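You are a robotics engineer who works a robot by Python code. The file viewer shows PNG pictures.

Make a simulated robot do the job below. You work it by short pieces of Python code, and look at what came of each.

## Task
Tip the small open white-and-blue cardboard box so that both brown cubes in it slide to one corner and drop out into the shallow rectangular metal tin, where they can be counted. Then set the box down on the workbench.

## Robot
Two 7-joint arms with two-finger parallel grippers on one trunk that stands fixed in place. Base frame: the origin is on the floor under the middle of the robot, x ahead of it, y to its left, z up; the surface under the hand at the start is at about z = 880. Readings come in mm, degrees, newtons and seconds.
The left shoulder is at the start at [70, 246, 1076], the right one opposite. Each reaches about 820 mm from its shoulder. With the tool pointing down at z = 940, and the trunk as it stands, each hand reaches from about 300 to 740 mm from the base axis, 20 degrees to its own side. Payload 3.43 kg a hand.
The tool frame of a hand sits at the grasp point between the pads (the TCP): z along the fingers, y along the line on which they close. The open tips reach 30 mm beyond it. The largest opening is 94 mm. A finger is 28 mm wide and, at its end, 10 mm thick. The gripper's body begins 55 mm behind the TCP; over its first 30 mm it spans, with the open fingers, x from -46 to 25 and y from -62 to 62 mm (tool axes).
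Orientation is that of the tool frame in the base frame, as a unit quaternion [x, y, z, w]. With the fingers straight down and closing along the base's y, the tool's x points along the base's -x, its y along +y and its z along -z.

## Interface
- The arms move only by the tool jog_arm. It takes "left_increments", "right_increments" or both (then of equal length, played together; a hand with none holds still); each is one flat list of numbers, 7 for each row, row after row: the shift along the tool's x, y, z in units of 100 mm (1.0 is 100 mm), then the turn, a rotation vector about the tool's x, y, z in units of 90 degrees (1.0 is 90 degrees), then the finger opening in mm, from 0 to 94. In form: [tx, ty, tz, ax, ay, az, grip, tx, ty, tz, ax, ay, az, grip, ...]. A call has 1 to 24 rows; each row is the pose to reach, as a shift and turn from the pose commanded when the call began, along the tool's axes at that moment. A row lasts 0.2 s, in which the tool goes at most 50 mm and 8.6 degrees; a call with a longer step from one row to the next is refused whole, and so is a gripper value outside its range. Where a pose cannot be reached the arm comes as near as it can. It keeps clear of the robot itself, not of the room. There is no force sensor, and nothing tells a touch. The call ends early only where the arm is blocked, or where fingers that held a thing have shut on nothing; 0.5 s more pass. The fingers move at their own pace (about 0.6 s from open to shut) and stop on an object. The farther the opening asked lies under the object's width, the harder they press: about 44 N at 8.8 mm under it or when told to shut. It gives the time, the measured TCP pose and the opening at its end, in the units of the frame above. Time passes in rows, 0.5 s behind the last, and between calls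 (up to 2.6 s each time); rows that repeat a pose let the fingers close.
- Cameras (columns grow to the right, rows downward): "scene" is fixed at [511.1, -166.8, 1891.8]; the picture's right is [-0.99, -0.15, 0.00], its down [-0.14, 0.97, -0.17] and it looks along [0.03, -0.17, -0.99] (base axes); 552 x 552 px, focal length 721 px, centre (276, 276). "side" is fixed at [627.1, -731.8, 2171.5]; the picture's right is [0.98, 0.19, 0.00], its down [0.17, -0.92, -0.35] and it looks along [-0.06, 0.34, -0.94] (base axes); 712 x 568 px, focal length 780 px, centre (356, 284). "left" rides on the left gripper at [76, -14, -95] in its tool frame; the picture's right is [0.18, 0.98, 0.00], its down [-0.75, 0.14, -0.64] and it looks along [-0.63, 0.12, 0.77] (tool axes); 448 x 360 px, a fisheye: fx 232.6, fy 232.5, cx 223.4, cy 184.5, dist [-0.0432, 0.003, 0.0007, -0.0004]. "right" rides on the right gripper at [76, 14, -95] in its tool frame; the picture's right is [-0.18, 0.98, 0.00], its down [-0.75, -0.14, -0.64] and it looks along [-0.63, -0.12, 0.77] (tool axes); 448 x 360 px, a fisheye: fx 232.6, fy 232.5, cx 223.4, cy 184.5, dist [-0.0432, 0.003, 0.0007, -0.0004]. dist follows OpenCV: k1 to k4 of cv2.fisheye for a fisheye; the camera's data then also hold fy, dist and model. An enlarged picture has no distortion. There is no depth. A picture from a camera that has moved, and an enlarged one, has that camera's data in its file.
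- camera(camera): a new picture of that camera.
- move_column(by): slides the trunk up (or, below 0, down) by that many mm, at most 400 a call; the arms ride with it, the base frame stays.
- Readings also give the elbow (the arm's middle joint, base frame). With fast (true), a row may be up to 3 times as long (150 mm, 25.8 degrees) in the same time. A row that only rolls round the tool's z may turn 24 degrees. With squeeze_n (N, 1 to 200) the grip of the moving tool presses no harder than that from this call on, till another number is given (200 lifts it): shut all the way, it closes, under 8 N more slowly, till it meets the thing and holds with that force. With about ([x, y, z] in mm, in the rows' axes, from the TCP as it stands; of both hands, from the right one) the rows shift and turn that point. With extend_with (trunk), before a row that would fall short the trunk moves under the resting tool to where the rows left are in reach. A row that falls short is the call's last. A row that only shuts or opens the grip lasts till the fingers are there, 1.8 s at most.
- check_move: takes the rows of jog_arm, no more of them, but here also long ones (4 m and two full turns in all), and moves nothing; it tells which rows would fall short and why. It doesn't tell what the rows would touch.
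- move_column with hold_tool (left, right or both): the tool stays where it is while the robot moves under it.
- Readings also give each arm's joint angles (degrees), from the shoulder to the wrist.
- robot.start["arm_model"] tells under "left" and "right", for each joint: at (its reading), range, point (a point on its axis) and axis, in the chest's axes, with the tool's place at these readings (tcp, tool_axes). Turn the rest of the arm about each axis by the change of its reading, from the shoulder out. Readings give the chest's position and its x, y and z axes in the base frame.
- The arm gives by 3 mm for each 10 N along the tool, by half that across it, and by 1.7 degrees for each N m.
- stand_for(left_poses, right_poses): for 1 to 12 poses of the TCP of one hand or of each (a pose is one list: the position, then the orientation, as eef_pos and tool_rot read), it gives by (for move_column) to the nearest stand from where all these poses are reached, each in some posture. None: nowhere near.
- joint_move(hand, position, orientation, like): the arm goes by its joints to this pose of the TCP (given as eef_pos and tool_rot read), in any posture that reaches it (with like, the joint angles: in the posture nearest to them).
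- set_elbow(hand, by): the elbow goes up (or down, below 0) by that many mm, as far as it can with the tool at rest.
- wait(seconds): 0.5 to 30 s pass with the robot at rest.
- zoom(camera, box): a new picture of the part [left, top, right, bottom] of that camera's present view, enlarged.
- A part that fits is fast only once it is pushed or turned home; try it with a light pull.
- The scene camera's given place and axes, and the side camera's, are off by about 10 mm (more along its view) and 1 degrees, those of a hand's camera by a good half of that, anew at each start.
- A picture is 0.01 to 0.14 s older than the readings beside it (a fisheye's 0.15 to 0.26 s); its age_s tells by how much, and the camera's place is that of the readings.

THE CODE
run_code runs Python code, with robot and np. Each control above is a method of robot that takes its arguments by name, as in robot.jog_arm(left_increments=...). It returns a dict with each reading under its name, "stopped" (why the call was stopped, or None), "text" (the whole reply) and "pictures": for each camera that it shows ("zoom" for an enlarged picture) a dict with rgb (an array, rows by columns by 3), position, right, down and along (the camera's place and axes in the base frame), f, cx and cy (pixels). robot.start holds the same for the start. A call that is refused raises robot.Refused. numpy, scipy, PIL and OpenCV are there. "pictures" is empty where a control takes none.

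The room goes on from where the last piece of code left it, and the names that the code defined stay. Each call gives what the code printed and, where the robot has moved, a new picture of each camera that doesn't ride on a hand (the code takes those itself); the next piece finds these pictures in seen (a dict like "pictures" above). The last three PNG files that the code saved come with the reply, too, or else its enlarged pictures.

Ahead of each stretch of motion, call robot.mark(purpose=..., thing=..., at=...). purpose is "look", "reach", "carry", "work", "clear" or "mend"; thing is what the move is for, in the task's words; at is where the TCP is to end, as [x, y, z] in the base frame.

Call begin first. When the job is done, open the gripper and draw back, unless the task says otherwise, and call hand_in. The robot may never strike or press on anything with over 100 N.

Request:
begin()

```text
The code runs in /workdir/runs/start0.
time_s: 0.0
left_eef_pos: [488.8, -23.5, 1199.1]
left_tool_rot: [0.0, 1.0, 0.0, 0.001]
left_opening: 93.9
left_joint angles: [147.3, -7.7, 47.8, 51.4, 24.1, -124.2, 85.2]
left_elbow: [238.7, 183.3, 1304.7]
right_eef_pos: [413.4, -416.8, 1196.2]
right_tool_rot: [0.0, 1.0, -0.001, 0.0]
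right_opening: 94.0
right_joint angles: [169.4, 59.4, 39.3, 87.6, 58.3, 152.3, 134.6]
right_elbow: [123.2, -482.5, 1233.2]
trunk travel left (down, up): [-656.0, 184.0]
chest position: [-0.3, -1.4, 1075.5]
chest axes: [[1.0, 0.0, -0.0001], [0.0, 1.0, 0.0002], [0.0001, -0.0002, 1.0]]
at 0 s; pictures: scene, side
```

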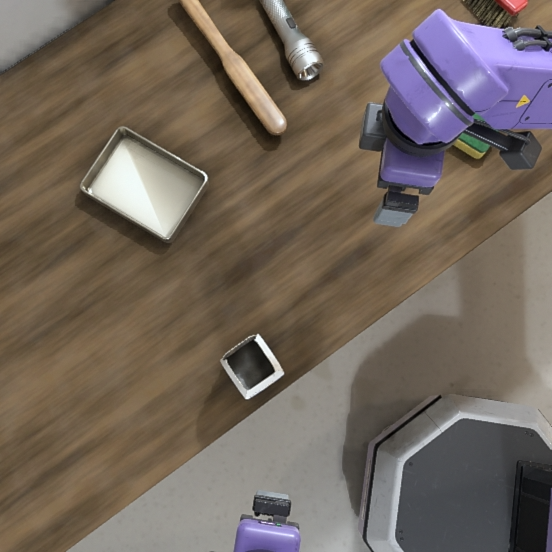

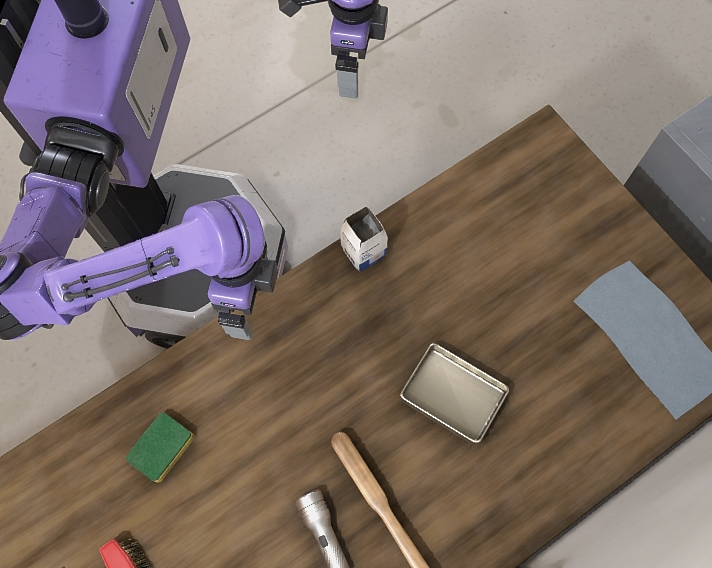

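```python
from PIL import Image
import cv2
print(robot.start.keys())
print(robot.start['arm_model'])
P=robot.start['pictures']
for k,v in P.items():
    print(k,{a:b for a,b in v.items() if a!='rgb'})
z1=robot.zoom(camera='scene',box=[205,320,297,412])['pictures']['zoom']
z2=robot.zoom(camera='side',box=[315,190,415,290])['pictures']['zoom']
for n,z in (('z1',z1),('z2',z2)):
    Image.fromarray(z['rgb']).save(n+'.png'); print(z['rgb'].shape,{a:b for a,b in z.items() if a!='rgb'})
```

```text
dict_keys(['stopped', 'text', 'time_s', 'left_eef_pos', 'left_tool_rot', 'left_opening', 'left_joint angles', 'left_elbow', 'right_eef_pos', 'right_tool_rot', 'right_opening', 'right_joint angles', 'right_elbow', 'trunk travel left (down, up)', 'chest position', 'chest axes', 'pictures', 'arm_model'])
{'left': {'at': [147.35, -7.67, 47.82, 51.4, 24.12, -124.19, 85.24], 'range': [[-66.0, 170.0], [-23.0, 147.0], [-147.0, 147.0], [2.0, 144.0], [-164.0, 164.0], [-164.0, 164.0], [-172.0, 172.0]], 'point': [[69.9, 177.3, 0.0], [69.9, 246.5, 0.0], [116.3, 234.9, 72.5], [239.8, 186.1, 228.4], [321.3, 126.3, 274.5], [488.2, -23.2, 313.8], [488.2, -23.2, 258.8]], 'axis': [[0.0, -1.0, 0.0002], [-0.842, 0.0001, 0.5394], [-0.5346, 0.1333, -0.8345], [0.6723, 0.6653, -0.3245], [-0.7337, 0.6572, -0.1727], [-0.8635, -0.0718, 0.4991], [-0.0013, 0.0008, 1.0]], 'slides': [False, False, False, False, False, False, False], 'tcp': [488.4, -23.3, 123.8], 'tool_axes': [[-1.0, -0.0004, -0.0013], [-0.0004, 1.0, -0.0008], [0.0013, -0.0008, -1.0]]}, 'right': {'at': [169.38, 59.44, 39.29, 87.62, 58.31, 152.27, 134.57], 'range': [[-66.0, 170.0], [-23.0, 147.0], [-147.0, 147.0], [2.0, 144.0], [-164.0, 164.0], [-164.0, 164.0], [-172.0, 172.0]], 'point': [[69.9, -176.9, 0.1], [69.9, -246.1, 0.1], [78.0, -320.8, 43.5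], [122.5, -485.8, 156.5], [216.8, -481.1, 215.1], [413.3, -416.1, 309.2], [413.4, -416.1, 254.2]], 'axis': [[0.0, -1.0, 0.0002], [0.9829, 0.0, -0.1842], [0.0937, -0.861, 0.4999], [-0.4996, 0.3937, 0.7717], [0.8643, 0.286, 0.4137], [0.617, 0.6077, -0.5001], [0.0002, 0.0, -1.0]], 'slides': [False, False, False, False, False, False, False], 'tcp': [413.4, -416.1, 119.2], 'tool_axes': [[-1.0, 0.0, -0.0002], [0.0, 1.0, 0.0], [0.0002, 0.0, -1.0]]}}
scene {'position': array([ 511.1, -166.8, 1891.8]), 'right': array([-0.9893, -0.1461,  0.    ]), 'down': array([-0.144 ,  0.9747, -0.1712]), 'along': array([ 0.025 , -0.1693, -0.9852]), 'f': 721.0, 'cx': 276.0, 'cy': 276.0, 'age_s': 0.111}
right {'position': array([ 336.9, -401.7, 1289.7]), 'right': array([ 1.847e-01,  9.828e-01, -2.000e-04]), 'down': array([ 0.7538, -0.1415,  0.6416]), 'along': array([ 0.6306, -0.1187, -0.767 ]), 'f': 232.6, 'cx': 223.4, 'cy': 184.5, 'fy': 232.5, 'dist': array([-0.0432,  0.003 ,  0.0007, -0.0004]), 'model': 'fisheye', 'age_s': 0.192}
left {'position': array([ 414. ,  -38.9, 1295.1]), 'right': array([-1.850e-01,  9.827e-01,  4.000e-04]), 'down': array([0.7528, 0.1414, 0.6429]), 'along': array([ 0.6318,  0.1192, -0.7659]), 'f': 232.6, 'cx': 223.4, 'cy': 184.5, 'fy': 232.5, 'dist': array([-0.0432,  0.003 ,  0.0007, -0.0004]), 'model': 'fisheye', 'age_s': 0.222}
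side {'position': array([ 627.1, -731.8, 2171.5]), 'right': array([0.9827, 0.1851, 0.    ]), 'down': array([ 0.1734, -0.9205, -0.3502]), 'along': array([-0.0648,  0.3441, -0.9367]), 'f': 780.3, 'cx': 356.0, 'cy': 284.0, 'age_s': 0.099}
(552, 552, 3) {'position': array([ 511.1, -166.8, 1891.8]), 'right': array([-0.9893, -0.1461,  0.    ]), 'down': array([-0.144 ,  0.9747, -0.1712]), 'along': array([ 0.025 , -0.1693, -0.9852]), 'f': 4325.8, 'cx': 426.0, 'cy': -264.0, 'age_s': 0.111}
(568, 712, 3) {'position': array([ 627.1, -731.8, 2171.5]), 'right': array([0.9827, 0.1851, 0.    ]), 'down': array([ 0.1734, -0.9205, -0.3502]), 'along': array([-0.0648,  0.3441, -0.9367]), 'f': 4432.0, 'cx': 304.9, 'cy': 533.9, 'age_s': 0.099}
at 0 s; pictures: z1.png, z2.png
```

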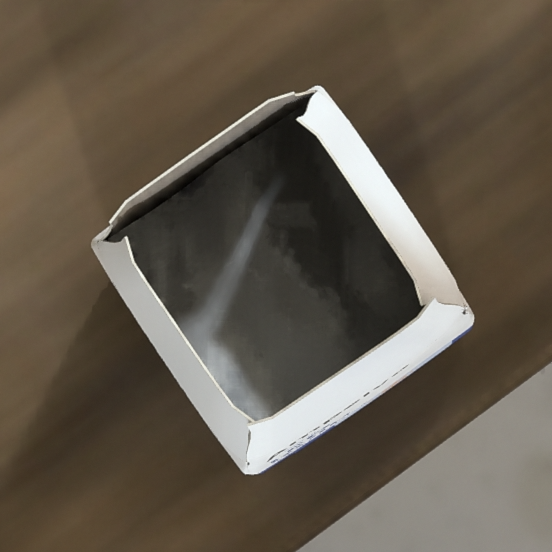

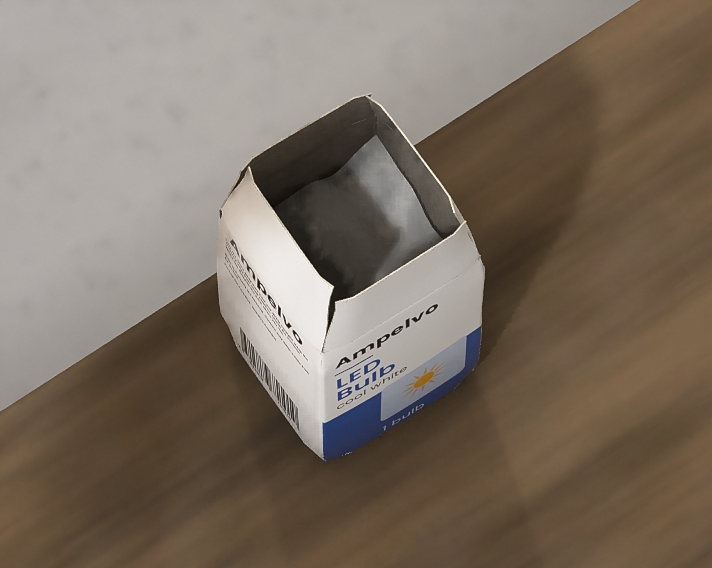

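```python
def gam(im,g=0.5): return (255*(im/255.)**g).astype(np.uint8)
L=robot.camera(camera='left')['pictures']['left']; Rr=robot.camera(camera='right')['pictures']['right']
Image.fromarray(np.hstack([L['rgb'],Rr['rgb']])).resize((1792,720),Image.LANCZOS).save('a.png')
Image.fromarray(gam(z1['rgb'],0.45)).resize((1104,1104),Image.LANCZOS).save('b.png')
z3=robot.zoom(camera='scene',box=[70,110,220,260])['pictures']['zoom']
z4=robot.zoom(camera='side',box=[385,335,525,447])['pictures']['zoom']
im=np.zeros((568,552+712,3),np.uint8); im[:552,:552]=z3['rgb']; im[:,552:]=z4['rgb']; Image.fromarray(im).save('c.png')
```

```text
at 0 s; pictures: a.png, b.png, c.png
```

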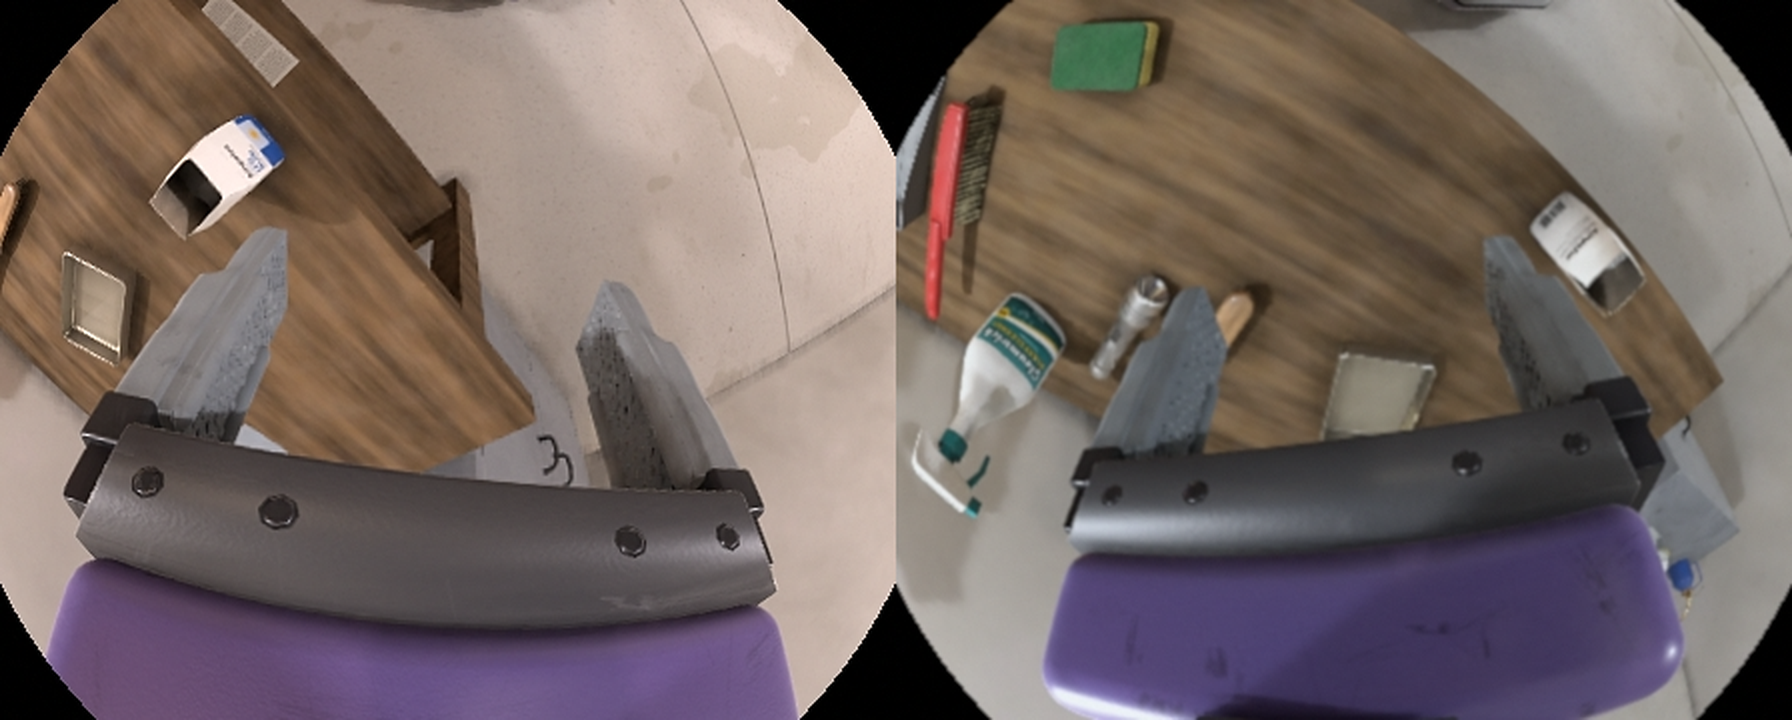

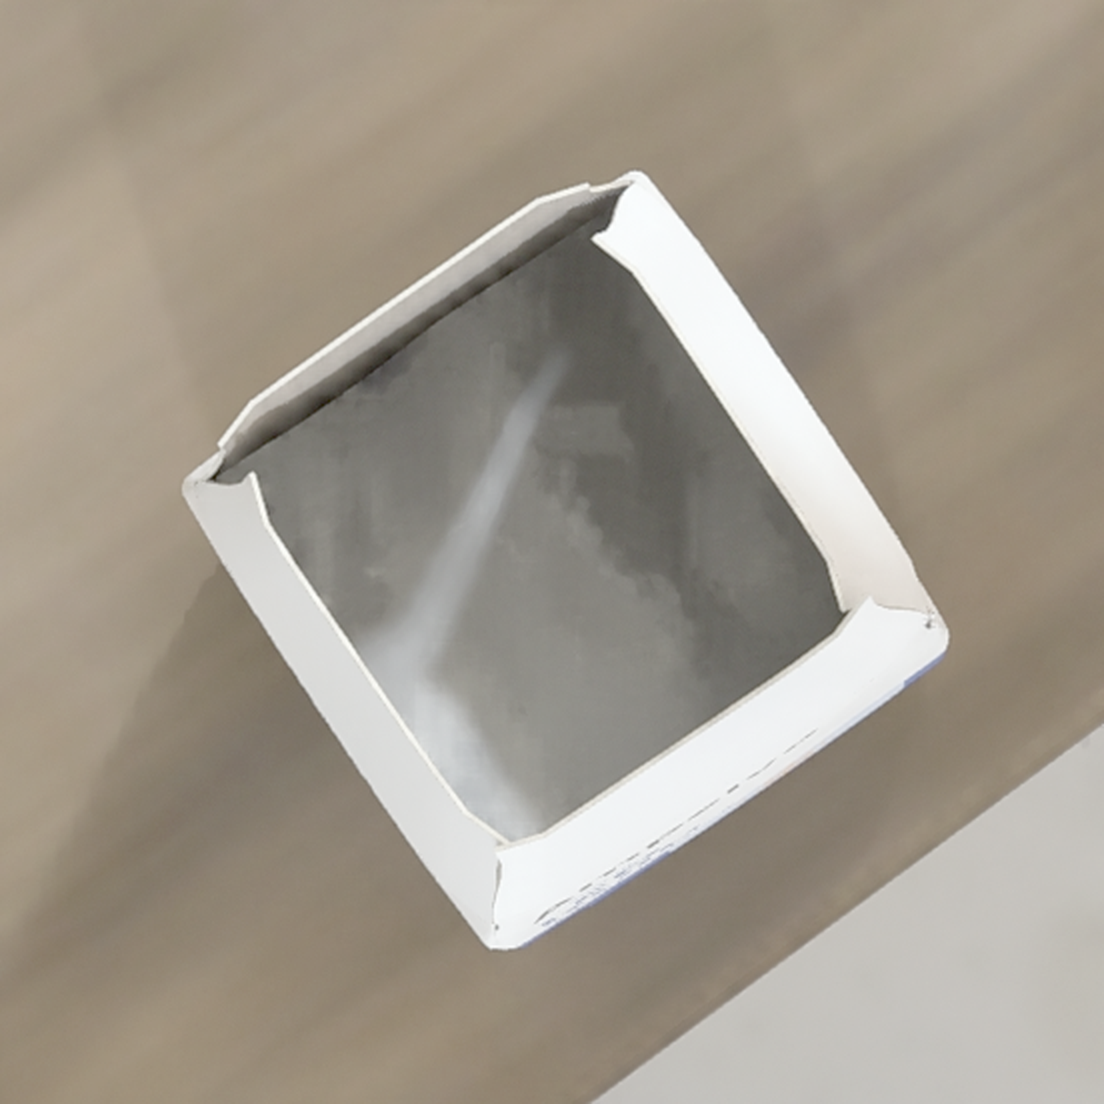

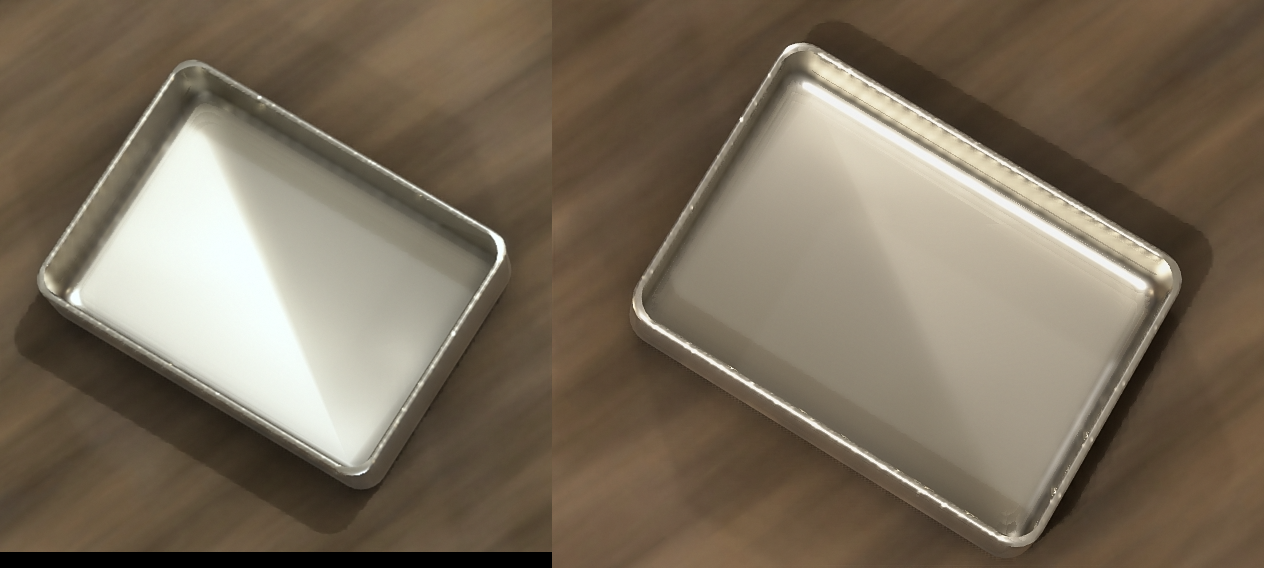

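```python
z5=robot.zoom(camera='left',box=[65,50,155,125])['pictures']['zoom']
z6=robot.zoom(camera='right',box=[300,88,390,163])['pictures']['zoom']
for n,z in (('z5',z5),('z6',z6)):
    Image.fromarray(gam(z['rgb'],0.8)).resize((z['rgb'].shape[1]*2,z['rgb'].shape[0]*2),Image.LANCZOS).save(n+'.png'); print(z['rgb'].shape,{a:b for a,b in z.items() if a!='rgb'})
Image.fromarray(gam(z2['rgb'],0.6)).resize((1424,1136),Image.LANCZOS).save('z2b.png')
```

```text
(448, 448, 3) {'position': array([ 414. ,  -38.9, 1295.1]), 'right': array([-1.850e-01,  9.827e-01,  4.000e-04]), 'down': array([0.7528, 0.1414, 0.6429]), 'along': array([ 0.6318,  0.1192, -0.7659]), 'f': 640.1, 'cx': 647.8, 'cy': 586.0, 'age_s': 0.222}
(448, 448, 3) {'position': array([ 336.9, -401.7, 1289.7]), 'right': array([ 1.847e-01,  9.828e-01, -2.000e-04]), 'down': array([ 0.7538, -0.1415,  0.6416]), 'along': array([ 0.6306, -0.1187, -0.767 ]), 'f': 692.6, 'cx': -238.7, 'cy': 456.3, 'age_s': 0.192}
at 0 s; pictures: z5.png, z6.png, z2b.png
```

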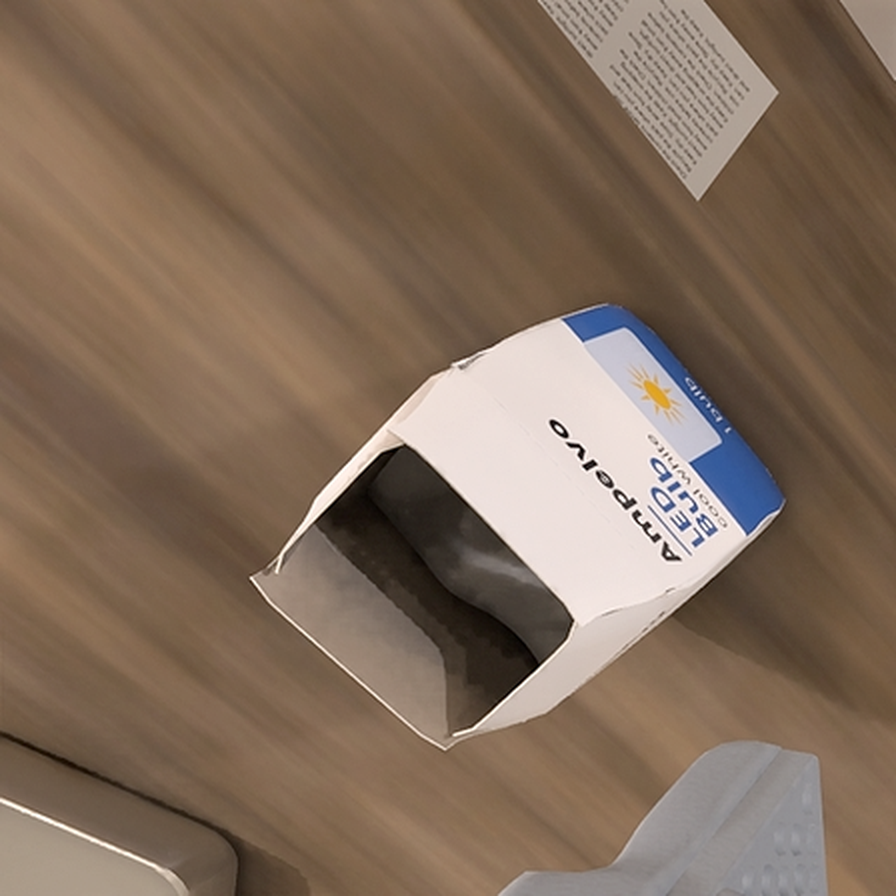

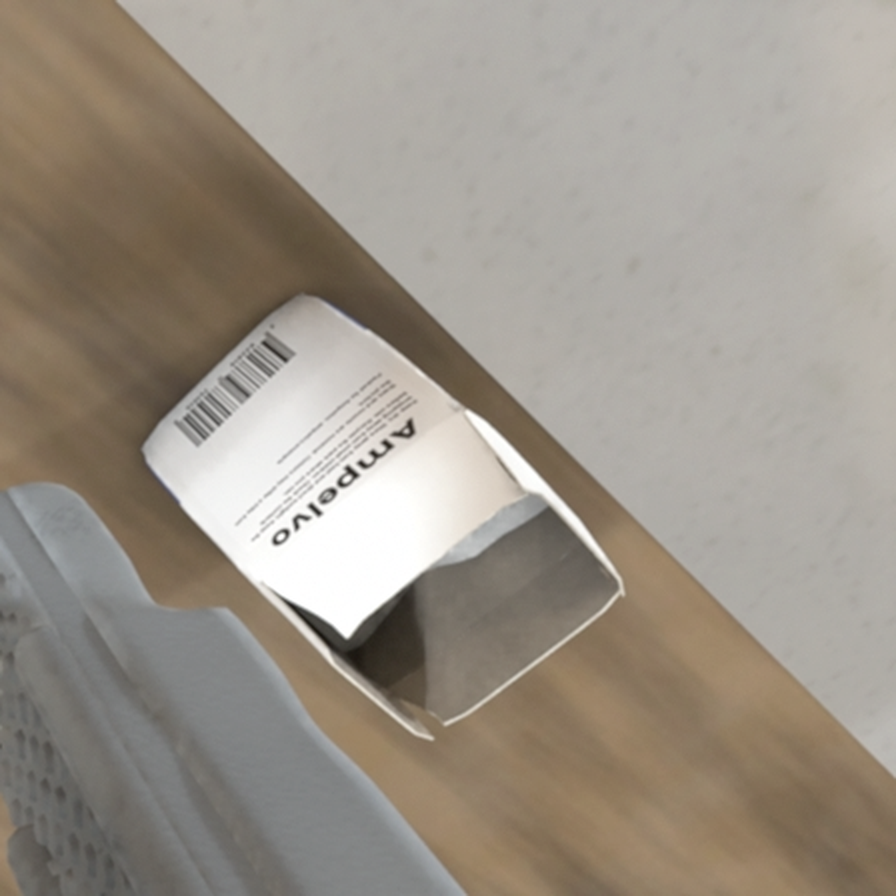

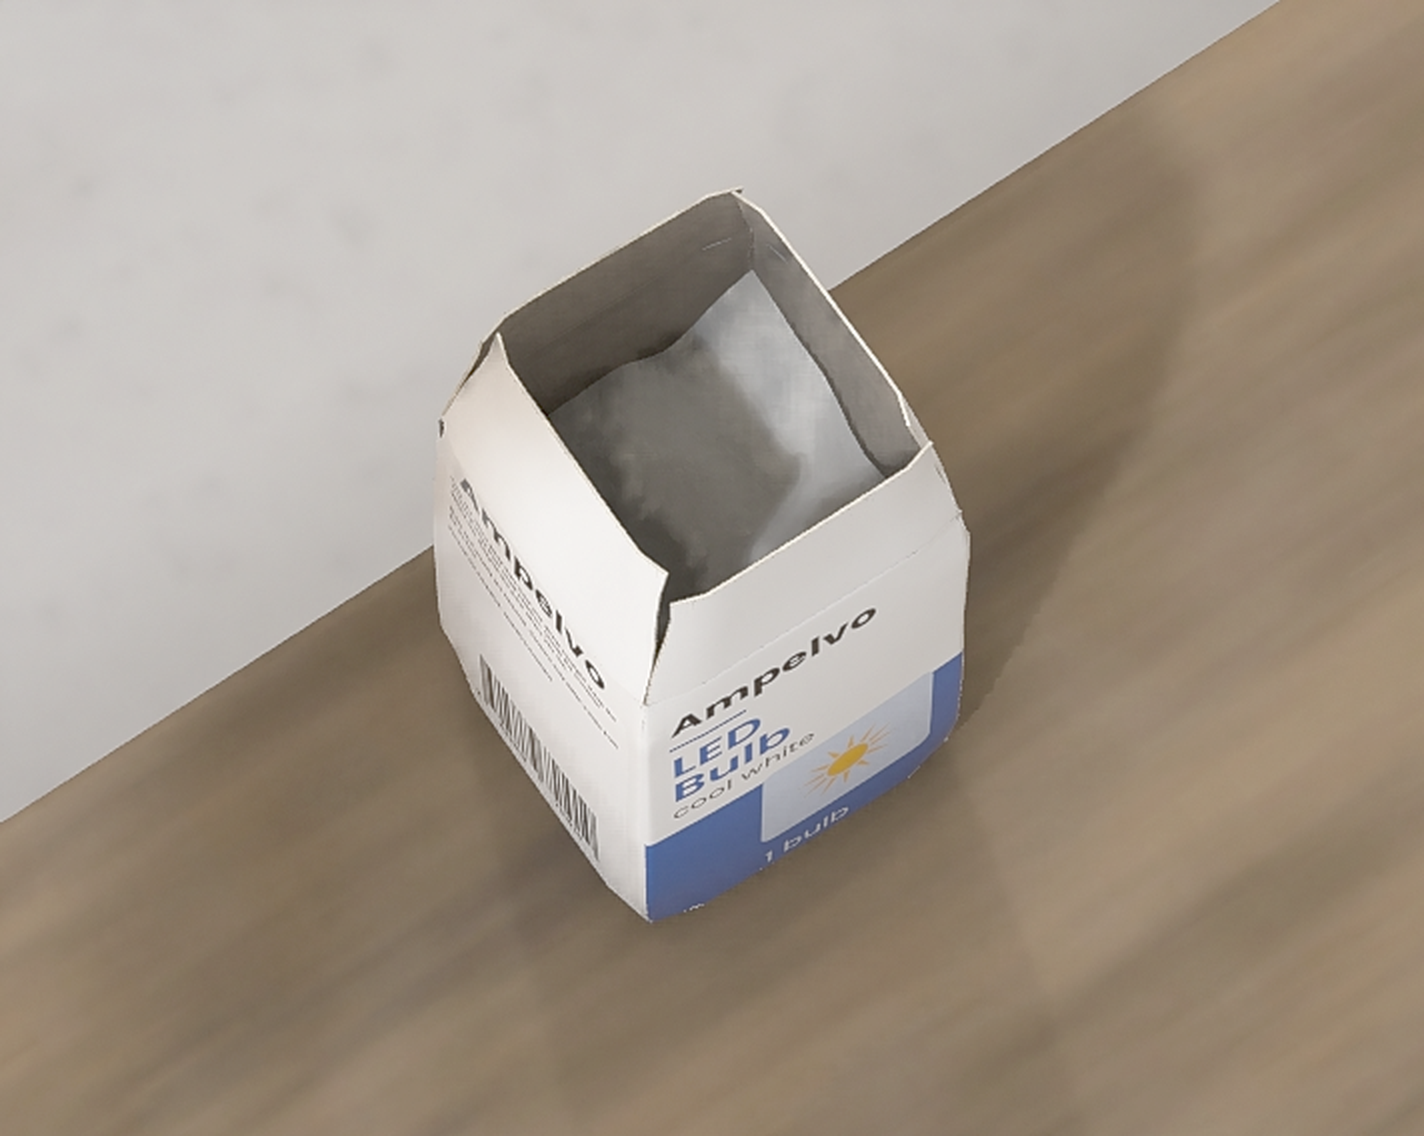

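```python
from scipy.spatial.transform import Rotation as Rot
from scipy.optimize import least_squares
np.set_printoptions(precision=2,suppress=True,linewidth=160)
def ray(c,u,v):
    d=c['along']+c['right']*(u-c['cx'])/c['f']+c['down']*(v-c['cy'])/c['f']; return np.array(c['position']),d/np.linalg.norm(d)
def tri(rs):
    A=np.zeros((3,3));b=np.zeros(3)
    for o,d in rs:
        M=np.eye(3)-np.outer(d,d);A+=M;b+=M@o
    p=np.linalg.solve(A,b)
    return p,[float(np.linalg.norm(np.cross(p-o,d))) for o,d in rs]
cams={'z1':(z1,'scene'),'z3':(z3,'scene'),'z2':(z2,'side'),'z4':(z4,'side'),'z5':(z5,'left'),'z6':(z6,'right')}
obs={
'As':[('z1',317,89),('z2',323,351.5),('z6',131,291)],
'Bs':[('z1',465,312),('z2',220.5,213),('z5',231,183),('z6',231,204)],
'Cs':[('z1',248,464),('z5',336,296)],
'Ds':[('z1',96,243),('z2',480,258)],
'Ab':[('z2',325.5,460),('z6',71.5,225)],
'Bb':[('z2',221,313),('z5',306,152.5),('z6',151.5,147)],
'fAB_A':[('z1',297,119),('z2',333.5,286),('z6',173.5,319),('z5',139,286)],
'fBC_C':[('z1',249,424),('z5',289,312.5),('z2',370.5,95),('z6',311.5,297)],
'fBC_B':[('z1',434,299),('z5',194,215)],
'fAD_A':[('z1',294,93),('z2',336,301.5),('z5',125,289),('z6',216,369)],
'fAD_D':[('z1',109,222),('z2',465,221),('z5',223,375)],
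'fCD_D':[('z1',126,237),('z6',222,362)],
'T1':[('z3',185,62),('z4',1033-552,541)],
'T2':[('z3',502,241),('z4',638-552,307)],
'T3':[('z3',362,474),('z4',795-552,47)],
'T4':[('z3',42,281),('z4',1177-552,268)],
}
for k,o in obs.items():
    p,e=tri([ray(cams[c][0],u,v) for c,u,v in o]); print(k,p,np.array(e))
```

```text
As [ 539.8  -240.74  963.24] [9.05 9.67 7.54]
Bs [ 498.44 -203.83  968.41] [9.83 9.05 8.49 7.19]
Cs [ 543.33 -171.    953.37] [7.86 7.86]
Ds [ 582.68 -206.56  997.51] [2.86 2.86]
Ab [ 538.48 -233.8   864.14] [7.5 7.5]
Bb [ 492.3  -204.28  889.96] [12.45  5.26  8.17]
fAB_A [ 538.26 -235.39  998.9 ] [10.22 10.21  8.19  8.14]
fBC_C [ 538.47 -173.31  997.5 ] [10.27  8.77 10.48  7.79]
fBC_B [ 507.57 -208.77  994.82] [8.45 8.45]
fAD_A [ 540.74 -236.42 1019.14] [ 9.11  2.59 13.28  7.44]
fAD_D [ 573.63 -207.74 1008.32] [ 9.23  5.7  10.45]
fCD_D [ 576.8  -204.78  980.5 ] [5.67 5.67]
T1 [ 779.24 -504.26  946.81] [1.02 1.02]
T2 [ 649.35 -453.84  944.07] [0.34 0.34]
T3 [ 685.69 -359.65  940.78] [0.88 0.88]
T4 [ 813.26 -411.89  951.1 ] [0.3 0.3]
at 0 s; pictures: none, as the robot has not moved
```

```python
def Z(cam,box): return robot.zoom(camera=cam,box=box)['pictures']['zoom']
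def side_by(ims,name,g=1.0):
    h=max(i.shape[0] for i in ims); im=np.zeros((h,sum(i.shape[1] for i in ims),3),np.uint8);x=0
    for i in ims: im[:i.shape[0],x:x+i.shape[1]]=i; x+=i.shape[1]
    Image.fromarray(gam(im,g)).save(name)
g1=Z('scene',[350,150,442,242]); g2=Z('scene',[226,460,318,552])
g3=Z('side',[175,265,295,360]); g4=Z('side',[290,15,410,110])
side_by([g1['rgb'],g2['rgb']],'a.png',0.8); side_by([g3['rgb'],g4['rgb']],'b.png',0.8)
```

```text
at 0 s; pictures: a.png, b.png
```

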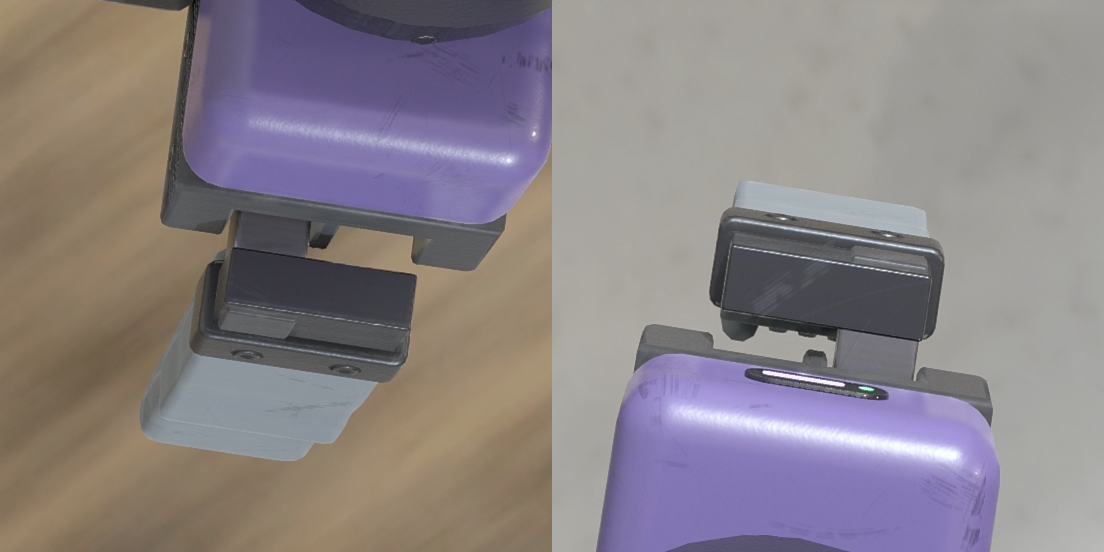

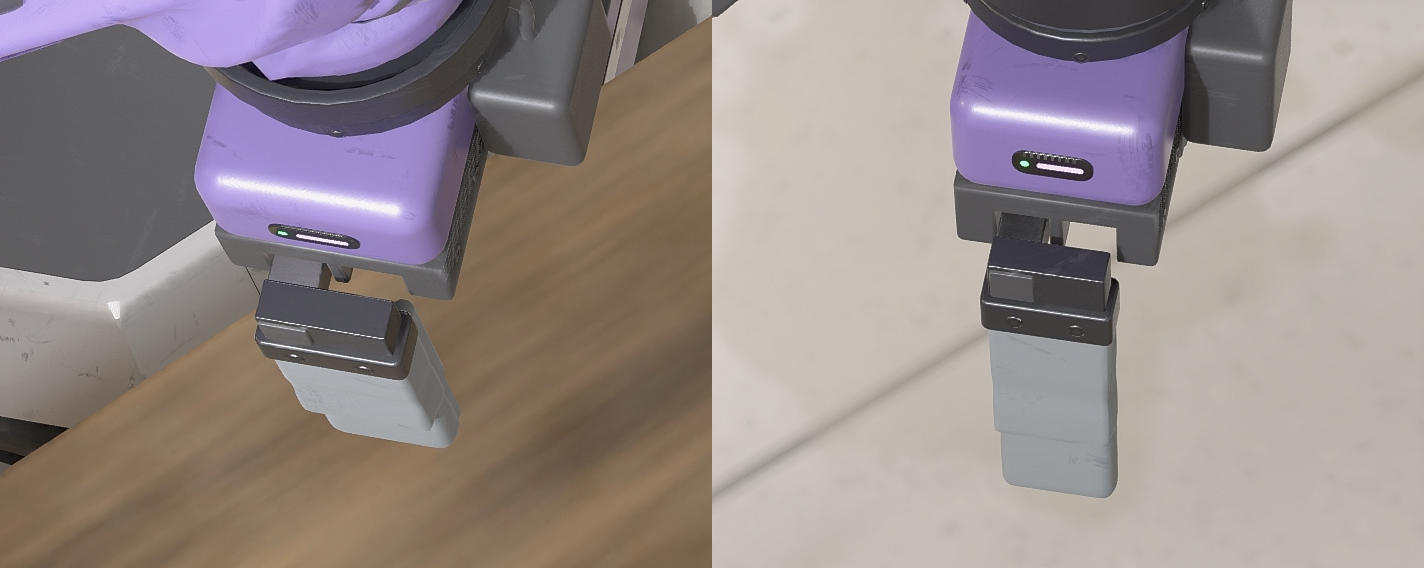

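```python
S=robot.start
def pose(r,h): return np.array(r[h+'_eef_pos'],float),Rot.from_quat(r[h+'_tool_rot'])
cams.update({'g1':(g1,'scene'),'g2':(g2,'scene'),'g3':(g3,'side'),'g4':(g4,'side')})
z7=Z('left',[15,115,85,190]); z8=Z('right',[200,160,285,230])
cams.update({'z7':(z7,'left'),'z8':(z8,'right')})
side_by([cv2.resize(z7['rgb'],None,fx=2,fy=2),cv2.resize(z8['rgb'],None,fx=2,fy=2)],'a.png')
names=['scene','side','left','right']
def corr(c,x6):
    M=np.array([c['right'],c['down'],c['along']]).T
    M2=M@Rot.from_rotvec(np.radians(x6[3:])).as_matrix()
    d=dict(c); d['position']=np.array(c['position'])+M@x6[:3]; d['right'],d['down'],d['along']=M2.T; return d
def proj(c,p):
    q=np.asarray(p)-c['position']; z=q@c['along']
    return np.array([c['cx']+c['f']*(q@c['right'])/z,c['cy']+c['f']*(q@c['down'])/z]).T,z
pr=pose(S,'right');pl=pose(S,'left')
# robot obs: cam,u,v,pose,feature,sx,sy
robs=[('g1',222,452,pr,'tip',1,1),('g3',389,440,pr,'tip',1,-1),('g4',346,492,pl,'tip',1,-1),
('g1',247,356,pr,'scr',-1,1),('g1',345,370,pr,'scr',1,1),('g2',230,218,pl,'scr',-1,-1),('g2',334,234,pl,'scr',1,-1),
('g3',295,357,pr,'scr',1,-1),('g3',365,368,pr,'scr',-1,-1),('g4',302,322,pl,'scr',1,-1),('g4',364,331,pl,'scr',-1,-1),
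('g2',314,389,pl,'led',1,1),('g3',283,233,pr,'led',1,1),('g4',312,163,pl,'led',1,1)]
feat0={'tip':([0,53,29],[0.3,3,1.5]),'scr':([7,70,-40],[5,20,20]),'led':([5,-45,-80],[20,20,20])}
def BA(obs,robs,extra=None):
    keys=list(obs); fk=list(feat0)
    x0=np.concatenate([np.zeros(24)]+[feat0[k][0] for k in fk]+[tri([ray(cams[c][0],u,v) for c,u,v in obs[k]])[0] for k in keys])
    def un(x):
        return {n:x[6*i:6*i+6] for i,n in enumerate(names)},{k:x[24+3*i:27+3*i] for i,k in enumerate(fk)},{k:x[24+3*len(fk)+3*i:27+3*len(fk)+3*i] for i,k in enumerate(keys)}
    def res(x,v=False):
        C,F,Pp=un(x); r=[]
        cc={k:corr(c,C[n]) for k,(c,n) in cams.items()}
        for n in names:
            s=1 if n in('scene','side') else 0.55
            r+=list(C[n]/(s*np.array([6,6,10,.6,.6,.6])))
        for k in fk: r+=list((F[k]-feat0[k][0])/np.array(feat0[k][1]))
        for k in keys:
            for c,u,w in obs[k]:
                q,z=proj(cc[c],Pp[k]); e=(q-[u,w])*z/cc[c]['f']; r+=list(e/0.8)
                if v and np.linalg.norm(e)>1.2: print(k,c,e)
        for c,u,w,(p,R),f,sx,sy in robs:
            q,z=proj(cc[c],p+R.apply(F[f]*[sx,sy,1])); e=(q-[u,w])*z/cc[c]['f']; r+=list(e/0.8)
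            if v and np.linalg.norm(e)>1.2: print(f,c,e)
        if extra: r+=extra(Pp)
        return np.array(r)
    s=least_squares(res,x0,loss='soft_l1',f_scale=2); res(s.x,True); return un(s.x)
C,F,Pp=BA(obs,robs)
for d in (C,F,Pp):
    for k,v in d.items(): print(k,v)
```

```text
Bb z2 [-0.07  1.47]
fAB_A z6 [0.56 1.16]
fAD_A z1 [-0.44  1.54]
fAD_A z2 [ 0.06 -5.54]
fAD_A z5 [-2.2   2.06]
fAD_A z6 [-17.02 -15.21]
scene [ 7.77  4.08  7.83  0.04  0.31 -0.54]
side [ 1.43 -2.64 -0.27 -0.5  -0.45  0.85]
left [ 1.99  2.19  2.07 -0.13  0.07 -0.06]
right [ 0.97  1.98 -0.59  0.04  0.27  0.55]
tip [ 0.01 57.4  29.39]
scr [  7.5   62.54 -46.99]
led [  6.44 -48.01 -87.57]
As [ 532.17 -244.69  970.88]
Bs [ 494.65 -204.88  970.15]
Cs [ 534.22 -165.96  970.7 ]
Ds [ 573.02 -206.31  969.26]
Ab [ 532.49 -243.82  882.23]
Bb [ 492.38 -205.36  889.1 ]
fAB_A [ 534.29 -236.29 1000.35]
fBC_C [ 534.36 -174.72  999.85]
fBC_B [ 500.98 -204.32 1004.33]
fAD_A [ 535.69 -238.7  1010.93]
fAD_D [ 568.71 -209.53 1002.13]
fCD_D [ 565.   -207.06  997.48]
T1 [ 773.7  -511.02  912.79]
T2 [ 640.23 -458.98  915.11]
T3 [ 677.75 -362.89  908.49]
T4 [ 809.24 -416.48  914.43]
at 0 s; pictures: a.png
```

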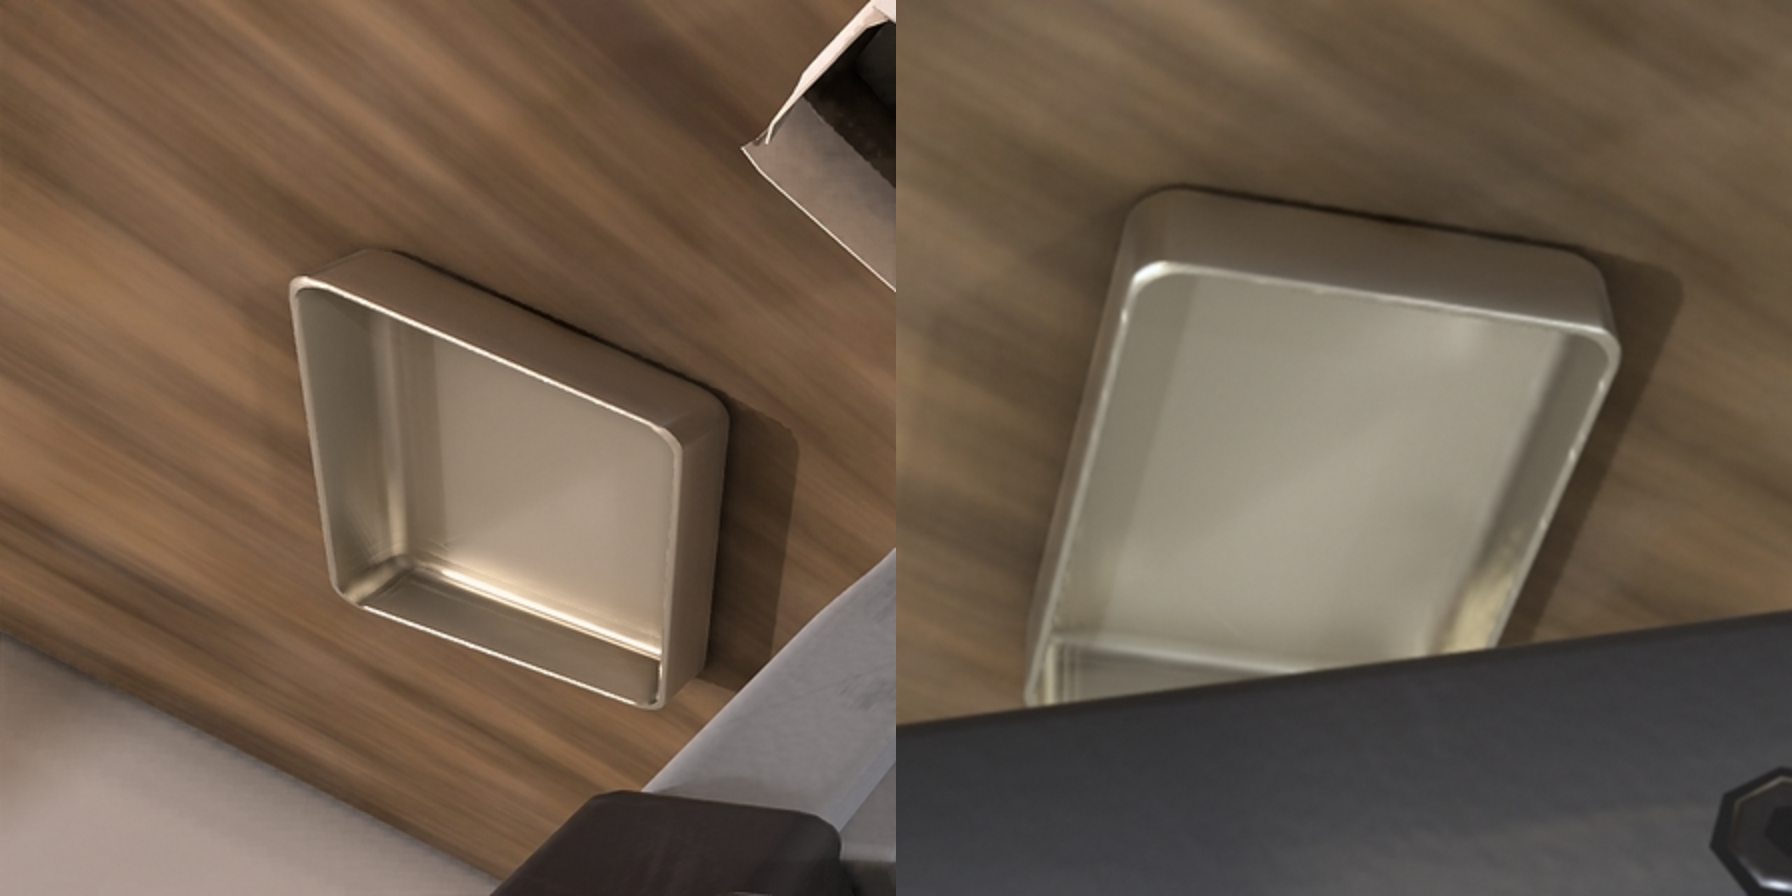

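```python
obs['fAD_A']=[('z1',294,93),('z2',336,301.5),('z5',125,289)]
obs['fAD_D']+=[('z6',216,369)]
obs['T2']+=[('z7',148,141),('z8',(1140-896)/2,136.5)]
obs['T3']+=[('z7',337.5,219),('z8',(1611-896)/2,170)]
obs['T1']+=[('z7',170,297)]
obs['T4']+=[('z7',329.5,352.5)]
obs['inC']=[('z2',376,135),('z6',276,252)]
C,F,Pp=BA({k:v for k,v in obs.items() if k!='inC'},robs)
for d in (C,F,Pp):
    for k,v in d.items(): print(k,v)
cc={k:corr(c,C[n]) for k,(c,n) in cams.items()}
def onplane(c,u,v,p0,n):
    o,d=ray(c,u,v); n=np.array(n,float); return o+d*((np.array(p0)-o)@n)/(d@n)
nBC=np.cross(Pp['Cs']-Pp['Bs'],[0,0,1]); nCD=np.cross(Pp['Cs']-Pp['Ds'],[0,0,1]); nAD=np.cross(Pp['As']-Pp['Ds'],[0,0,1])
print(onplane(cc['z2'],376,135,Pp['Cs'],nBC),onplane(cc['z2'],330,177,Pp['Cs'],nBC),onplane(cc['z2'],277,205,Pp['Cs'],nBC),onplane(cc['z2'],440,235,Pp['Cs'],nCD))
print(onplane(cc['z5'],185,245,Pp['As'],nAD),onplane(cc['z5'],225,295,Pp['As'],nAD),onplane(cc['z5'],268,330,Pp['As'],nAD))
sc=corr(P['scene'],C['scene']); sd=corr(P['side'],C['side'])
for n,uv in dict(corner=(550,104),edge=(0,458),sponge=(160,445),stick=(342,438),torch=(310,495),cloth=(575,300)).items(): print(n,onplane(sd,*uv,[0,0,880],[0,0,1]))
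```

```text
Bb z2 [-0.12  1.55]
Bb z6 [1.21 0.01]
T1 z4 [-1.38  0.27]
T1 z7 [0.6  1.34]
T4 z3 [-0.09  1.61]
scene [ 8.32 -0.48 10.89 -0.37  0.29 -0.56]
side [ 1.04 -1.36 -0.98 -0.47 -0.44  0.87]
left [ 4.21 -0.09  7.95 -0.03 -0.35  0.22]
right [-0.09  2.66 -6.43 -0.04  0.08  0.21]
tip [-0.01 58.21 29.19]
scr [  7.48  63.24 -47.22]
led [  6.46 -49.06 -88.31]
As [ 532.02 -243.63  968.11]
Bs [ 494.14 -203.11  966.49]
Cs [ 533.73 -164.48  966.85]
Ds [ 572.77 -204.82  964.59]
Ab [ 532.25 -243.48  879.1 ]
Bb [ 491.83 -204.08  884.6 ]
fAB_A [ 533.96 -234.81  996.93]
fBC_C [ 533.82 -173.    997.28]
fBC_B [ 500.65 -203.08  999.1 ]
fAD_A [ 535.54 -239.93  998.5 ]
fAD_D [ 568.2  -208.3   997.45]
fCD_D [ 564.6  -205.76  996.57]
T1 [ 773.71 -510.67  904.55]
T2 [ 640.58 -457.8   905.48]
T3 [ 678.22 -361.23  904.13]
T4 [ 811.26 -414.62  902.54]
[ 534.45 -163.78  950.11] [ 522.28 -175.65  940.69] [ 508.36 -189.23  944.48] [ 558.63 -190.2   943.33]
[ 531.33 -244.28  942.02] [ 549.75 -226.74  948.74] [ 566.01 -211.26  944.04]
corner [833.29 155.69 880.  ]
edge [   7.53 -667.35  880.  ]
sponge [ 261.41 -601.61  880.  ]
stick [ 554.44 -538.89  880.  ]
torch [ 520.13 -637.17  880.  ]
cloth [ 911.93 -233.92  880.  ]
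at 0 s; pictures: none, as the robot has not moved
```

```python
print(tri([ray(cc['z1'],210,335),ray(cc['z2'],401,232)]))
print(tri([ray(cc['z1'],272,415),ray(cc['z2'],350,168)]))
print(tri([ray(cc['z1'],290,255),ray(cc['z2'],348,272)]))
acc=[Z('scene',[222,336,284,398])['rgb'].astype(float) for i in range(4)]
m=np.mean(acc,0)
im=np.clip(m*3.0,0,255).astype(np.uint8)
hsv=cv2.cvtColor(im,cv2.COLOR_RGB2HSV).astype(float); hsv[...,1]=np.clip(hsv[...,1]*2.5,0,255)
side_by([im,cv2.cvtColor(hsv.astype(np.uint8),cv2.COLOR_HSV2RGB)],'a.png')
```

```text
(array([ 546.88, -190.07,  940.84]), [0.21565925381473994, 0.21565925381453152])
(array([ 529.71, -175.52,  949.87]), [1.2215343135053442, 1.22153431350521])
(array([ 533.11, -209.15,  948.33]), [0.5515680098102966, 0.5515680098101594])
at 0 s; pictures: a.png
```

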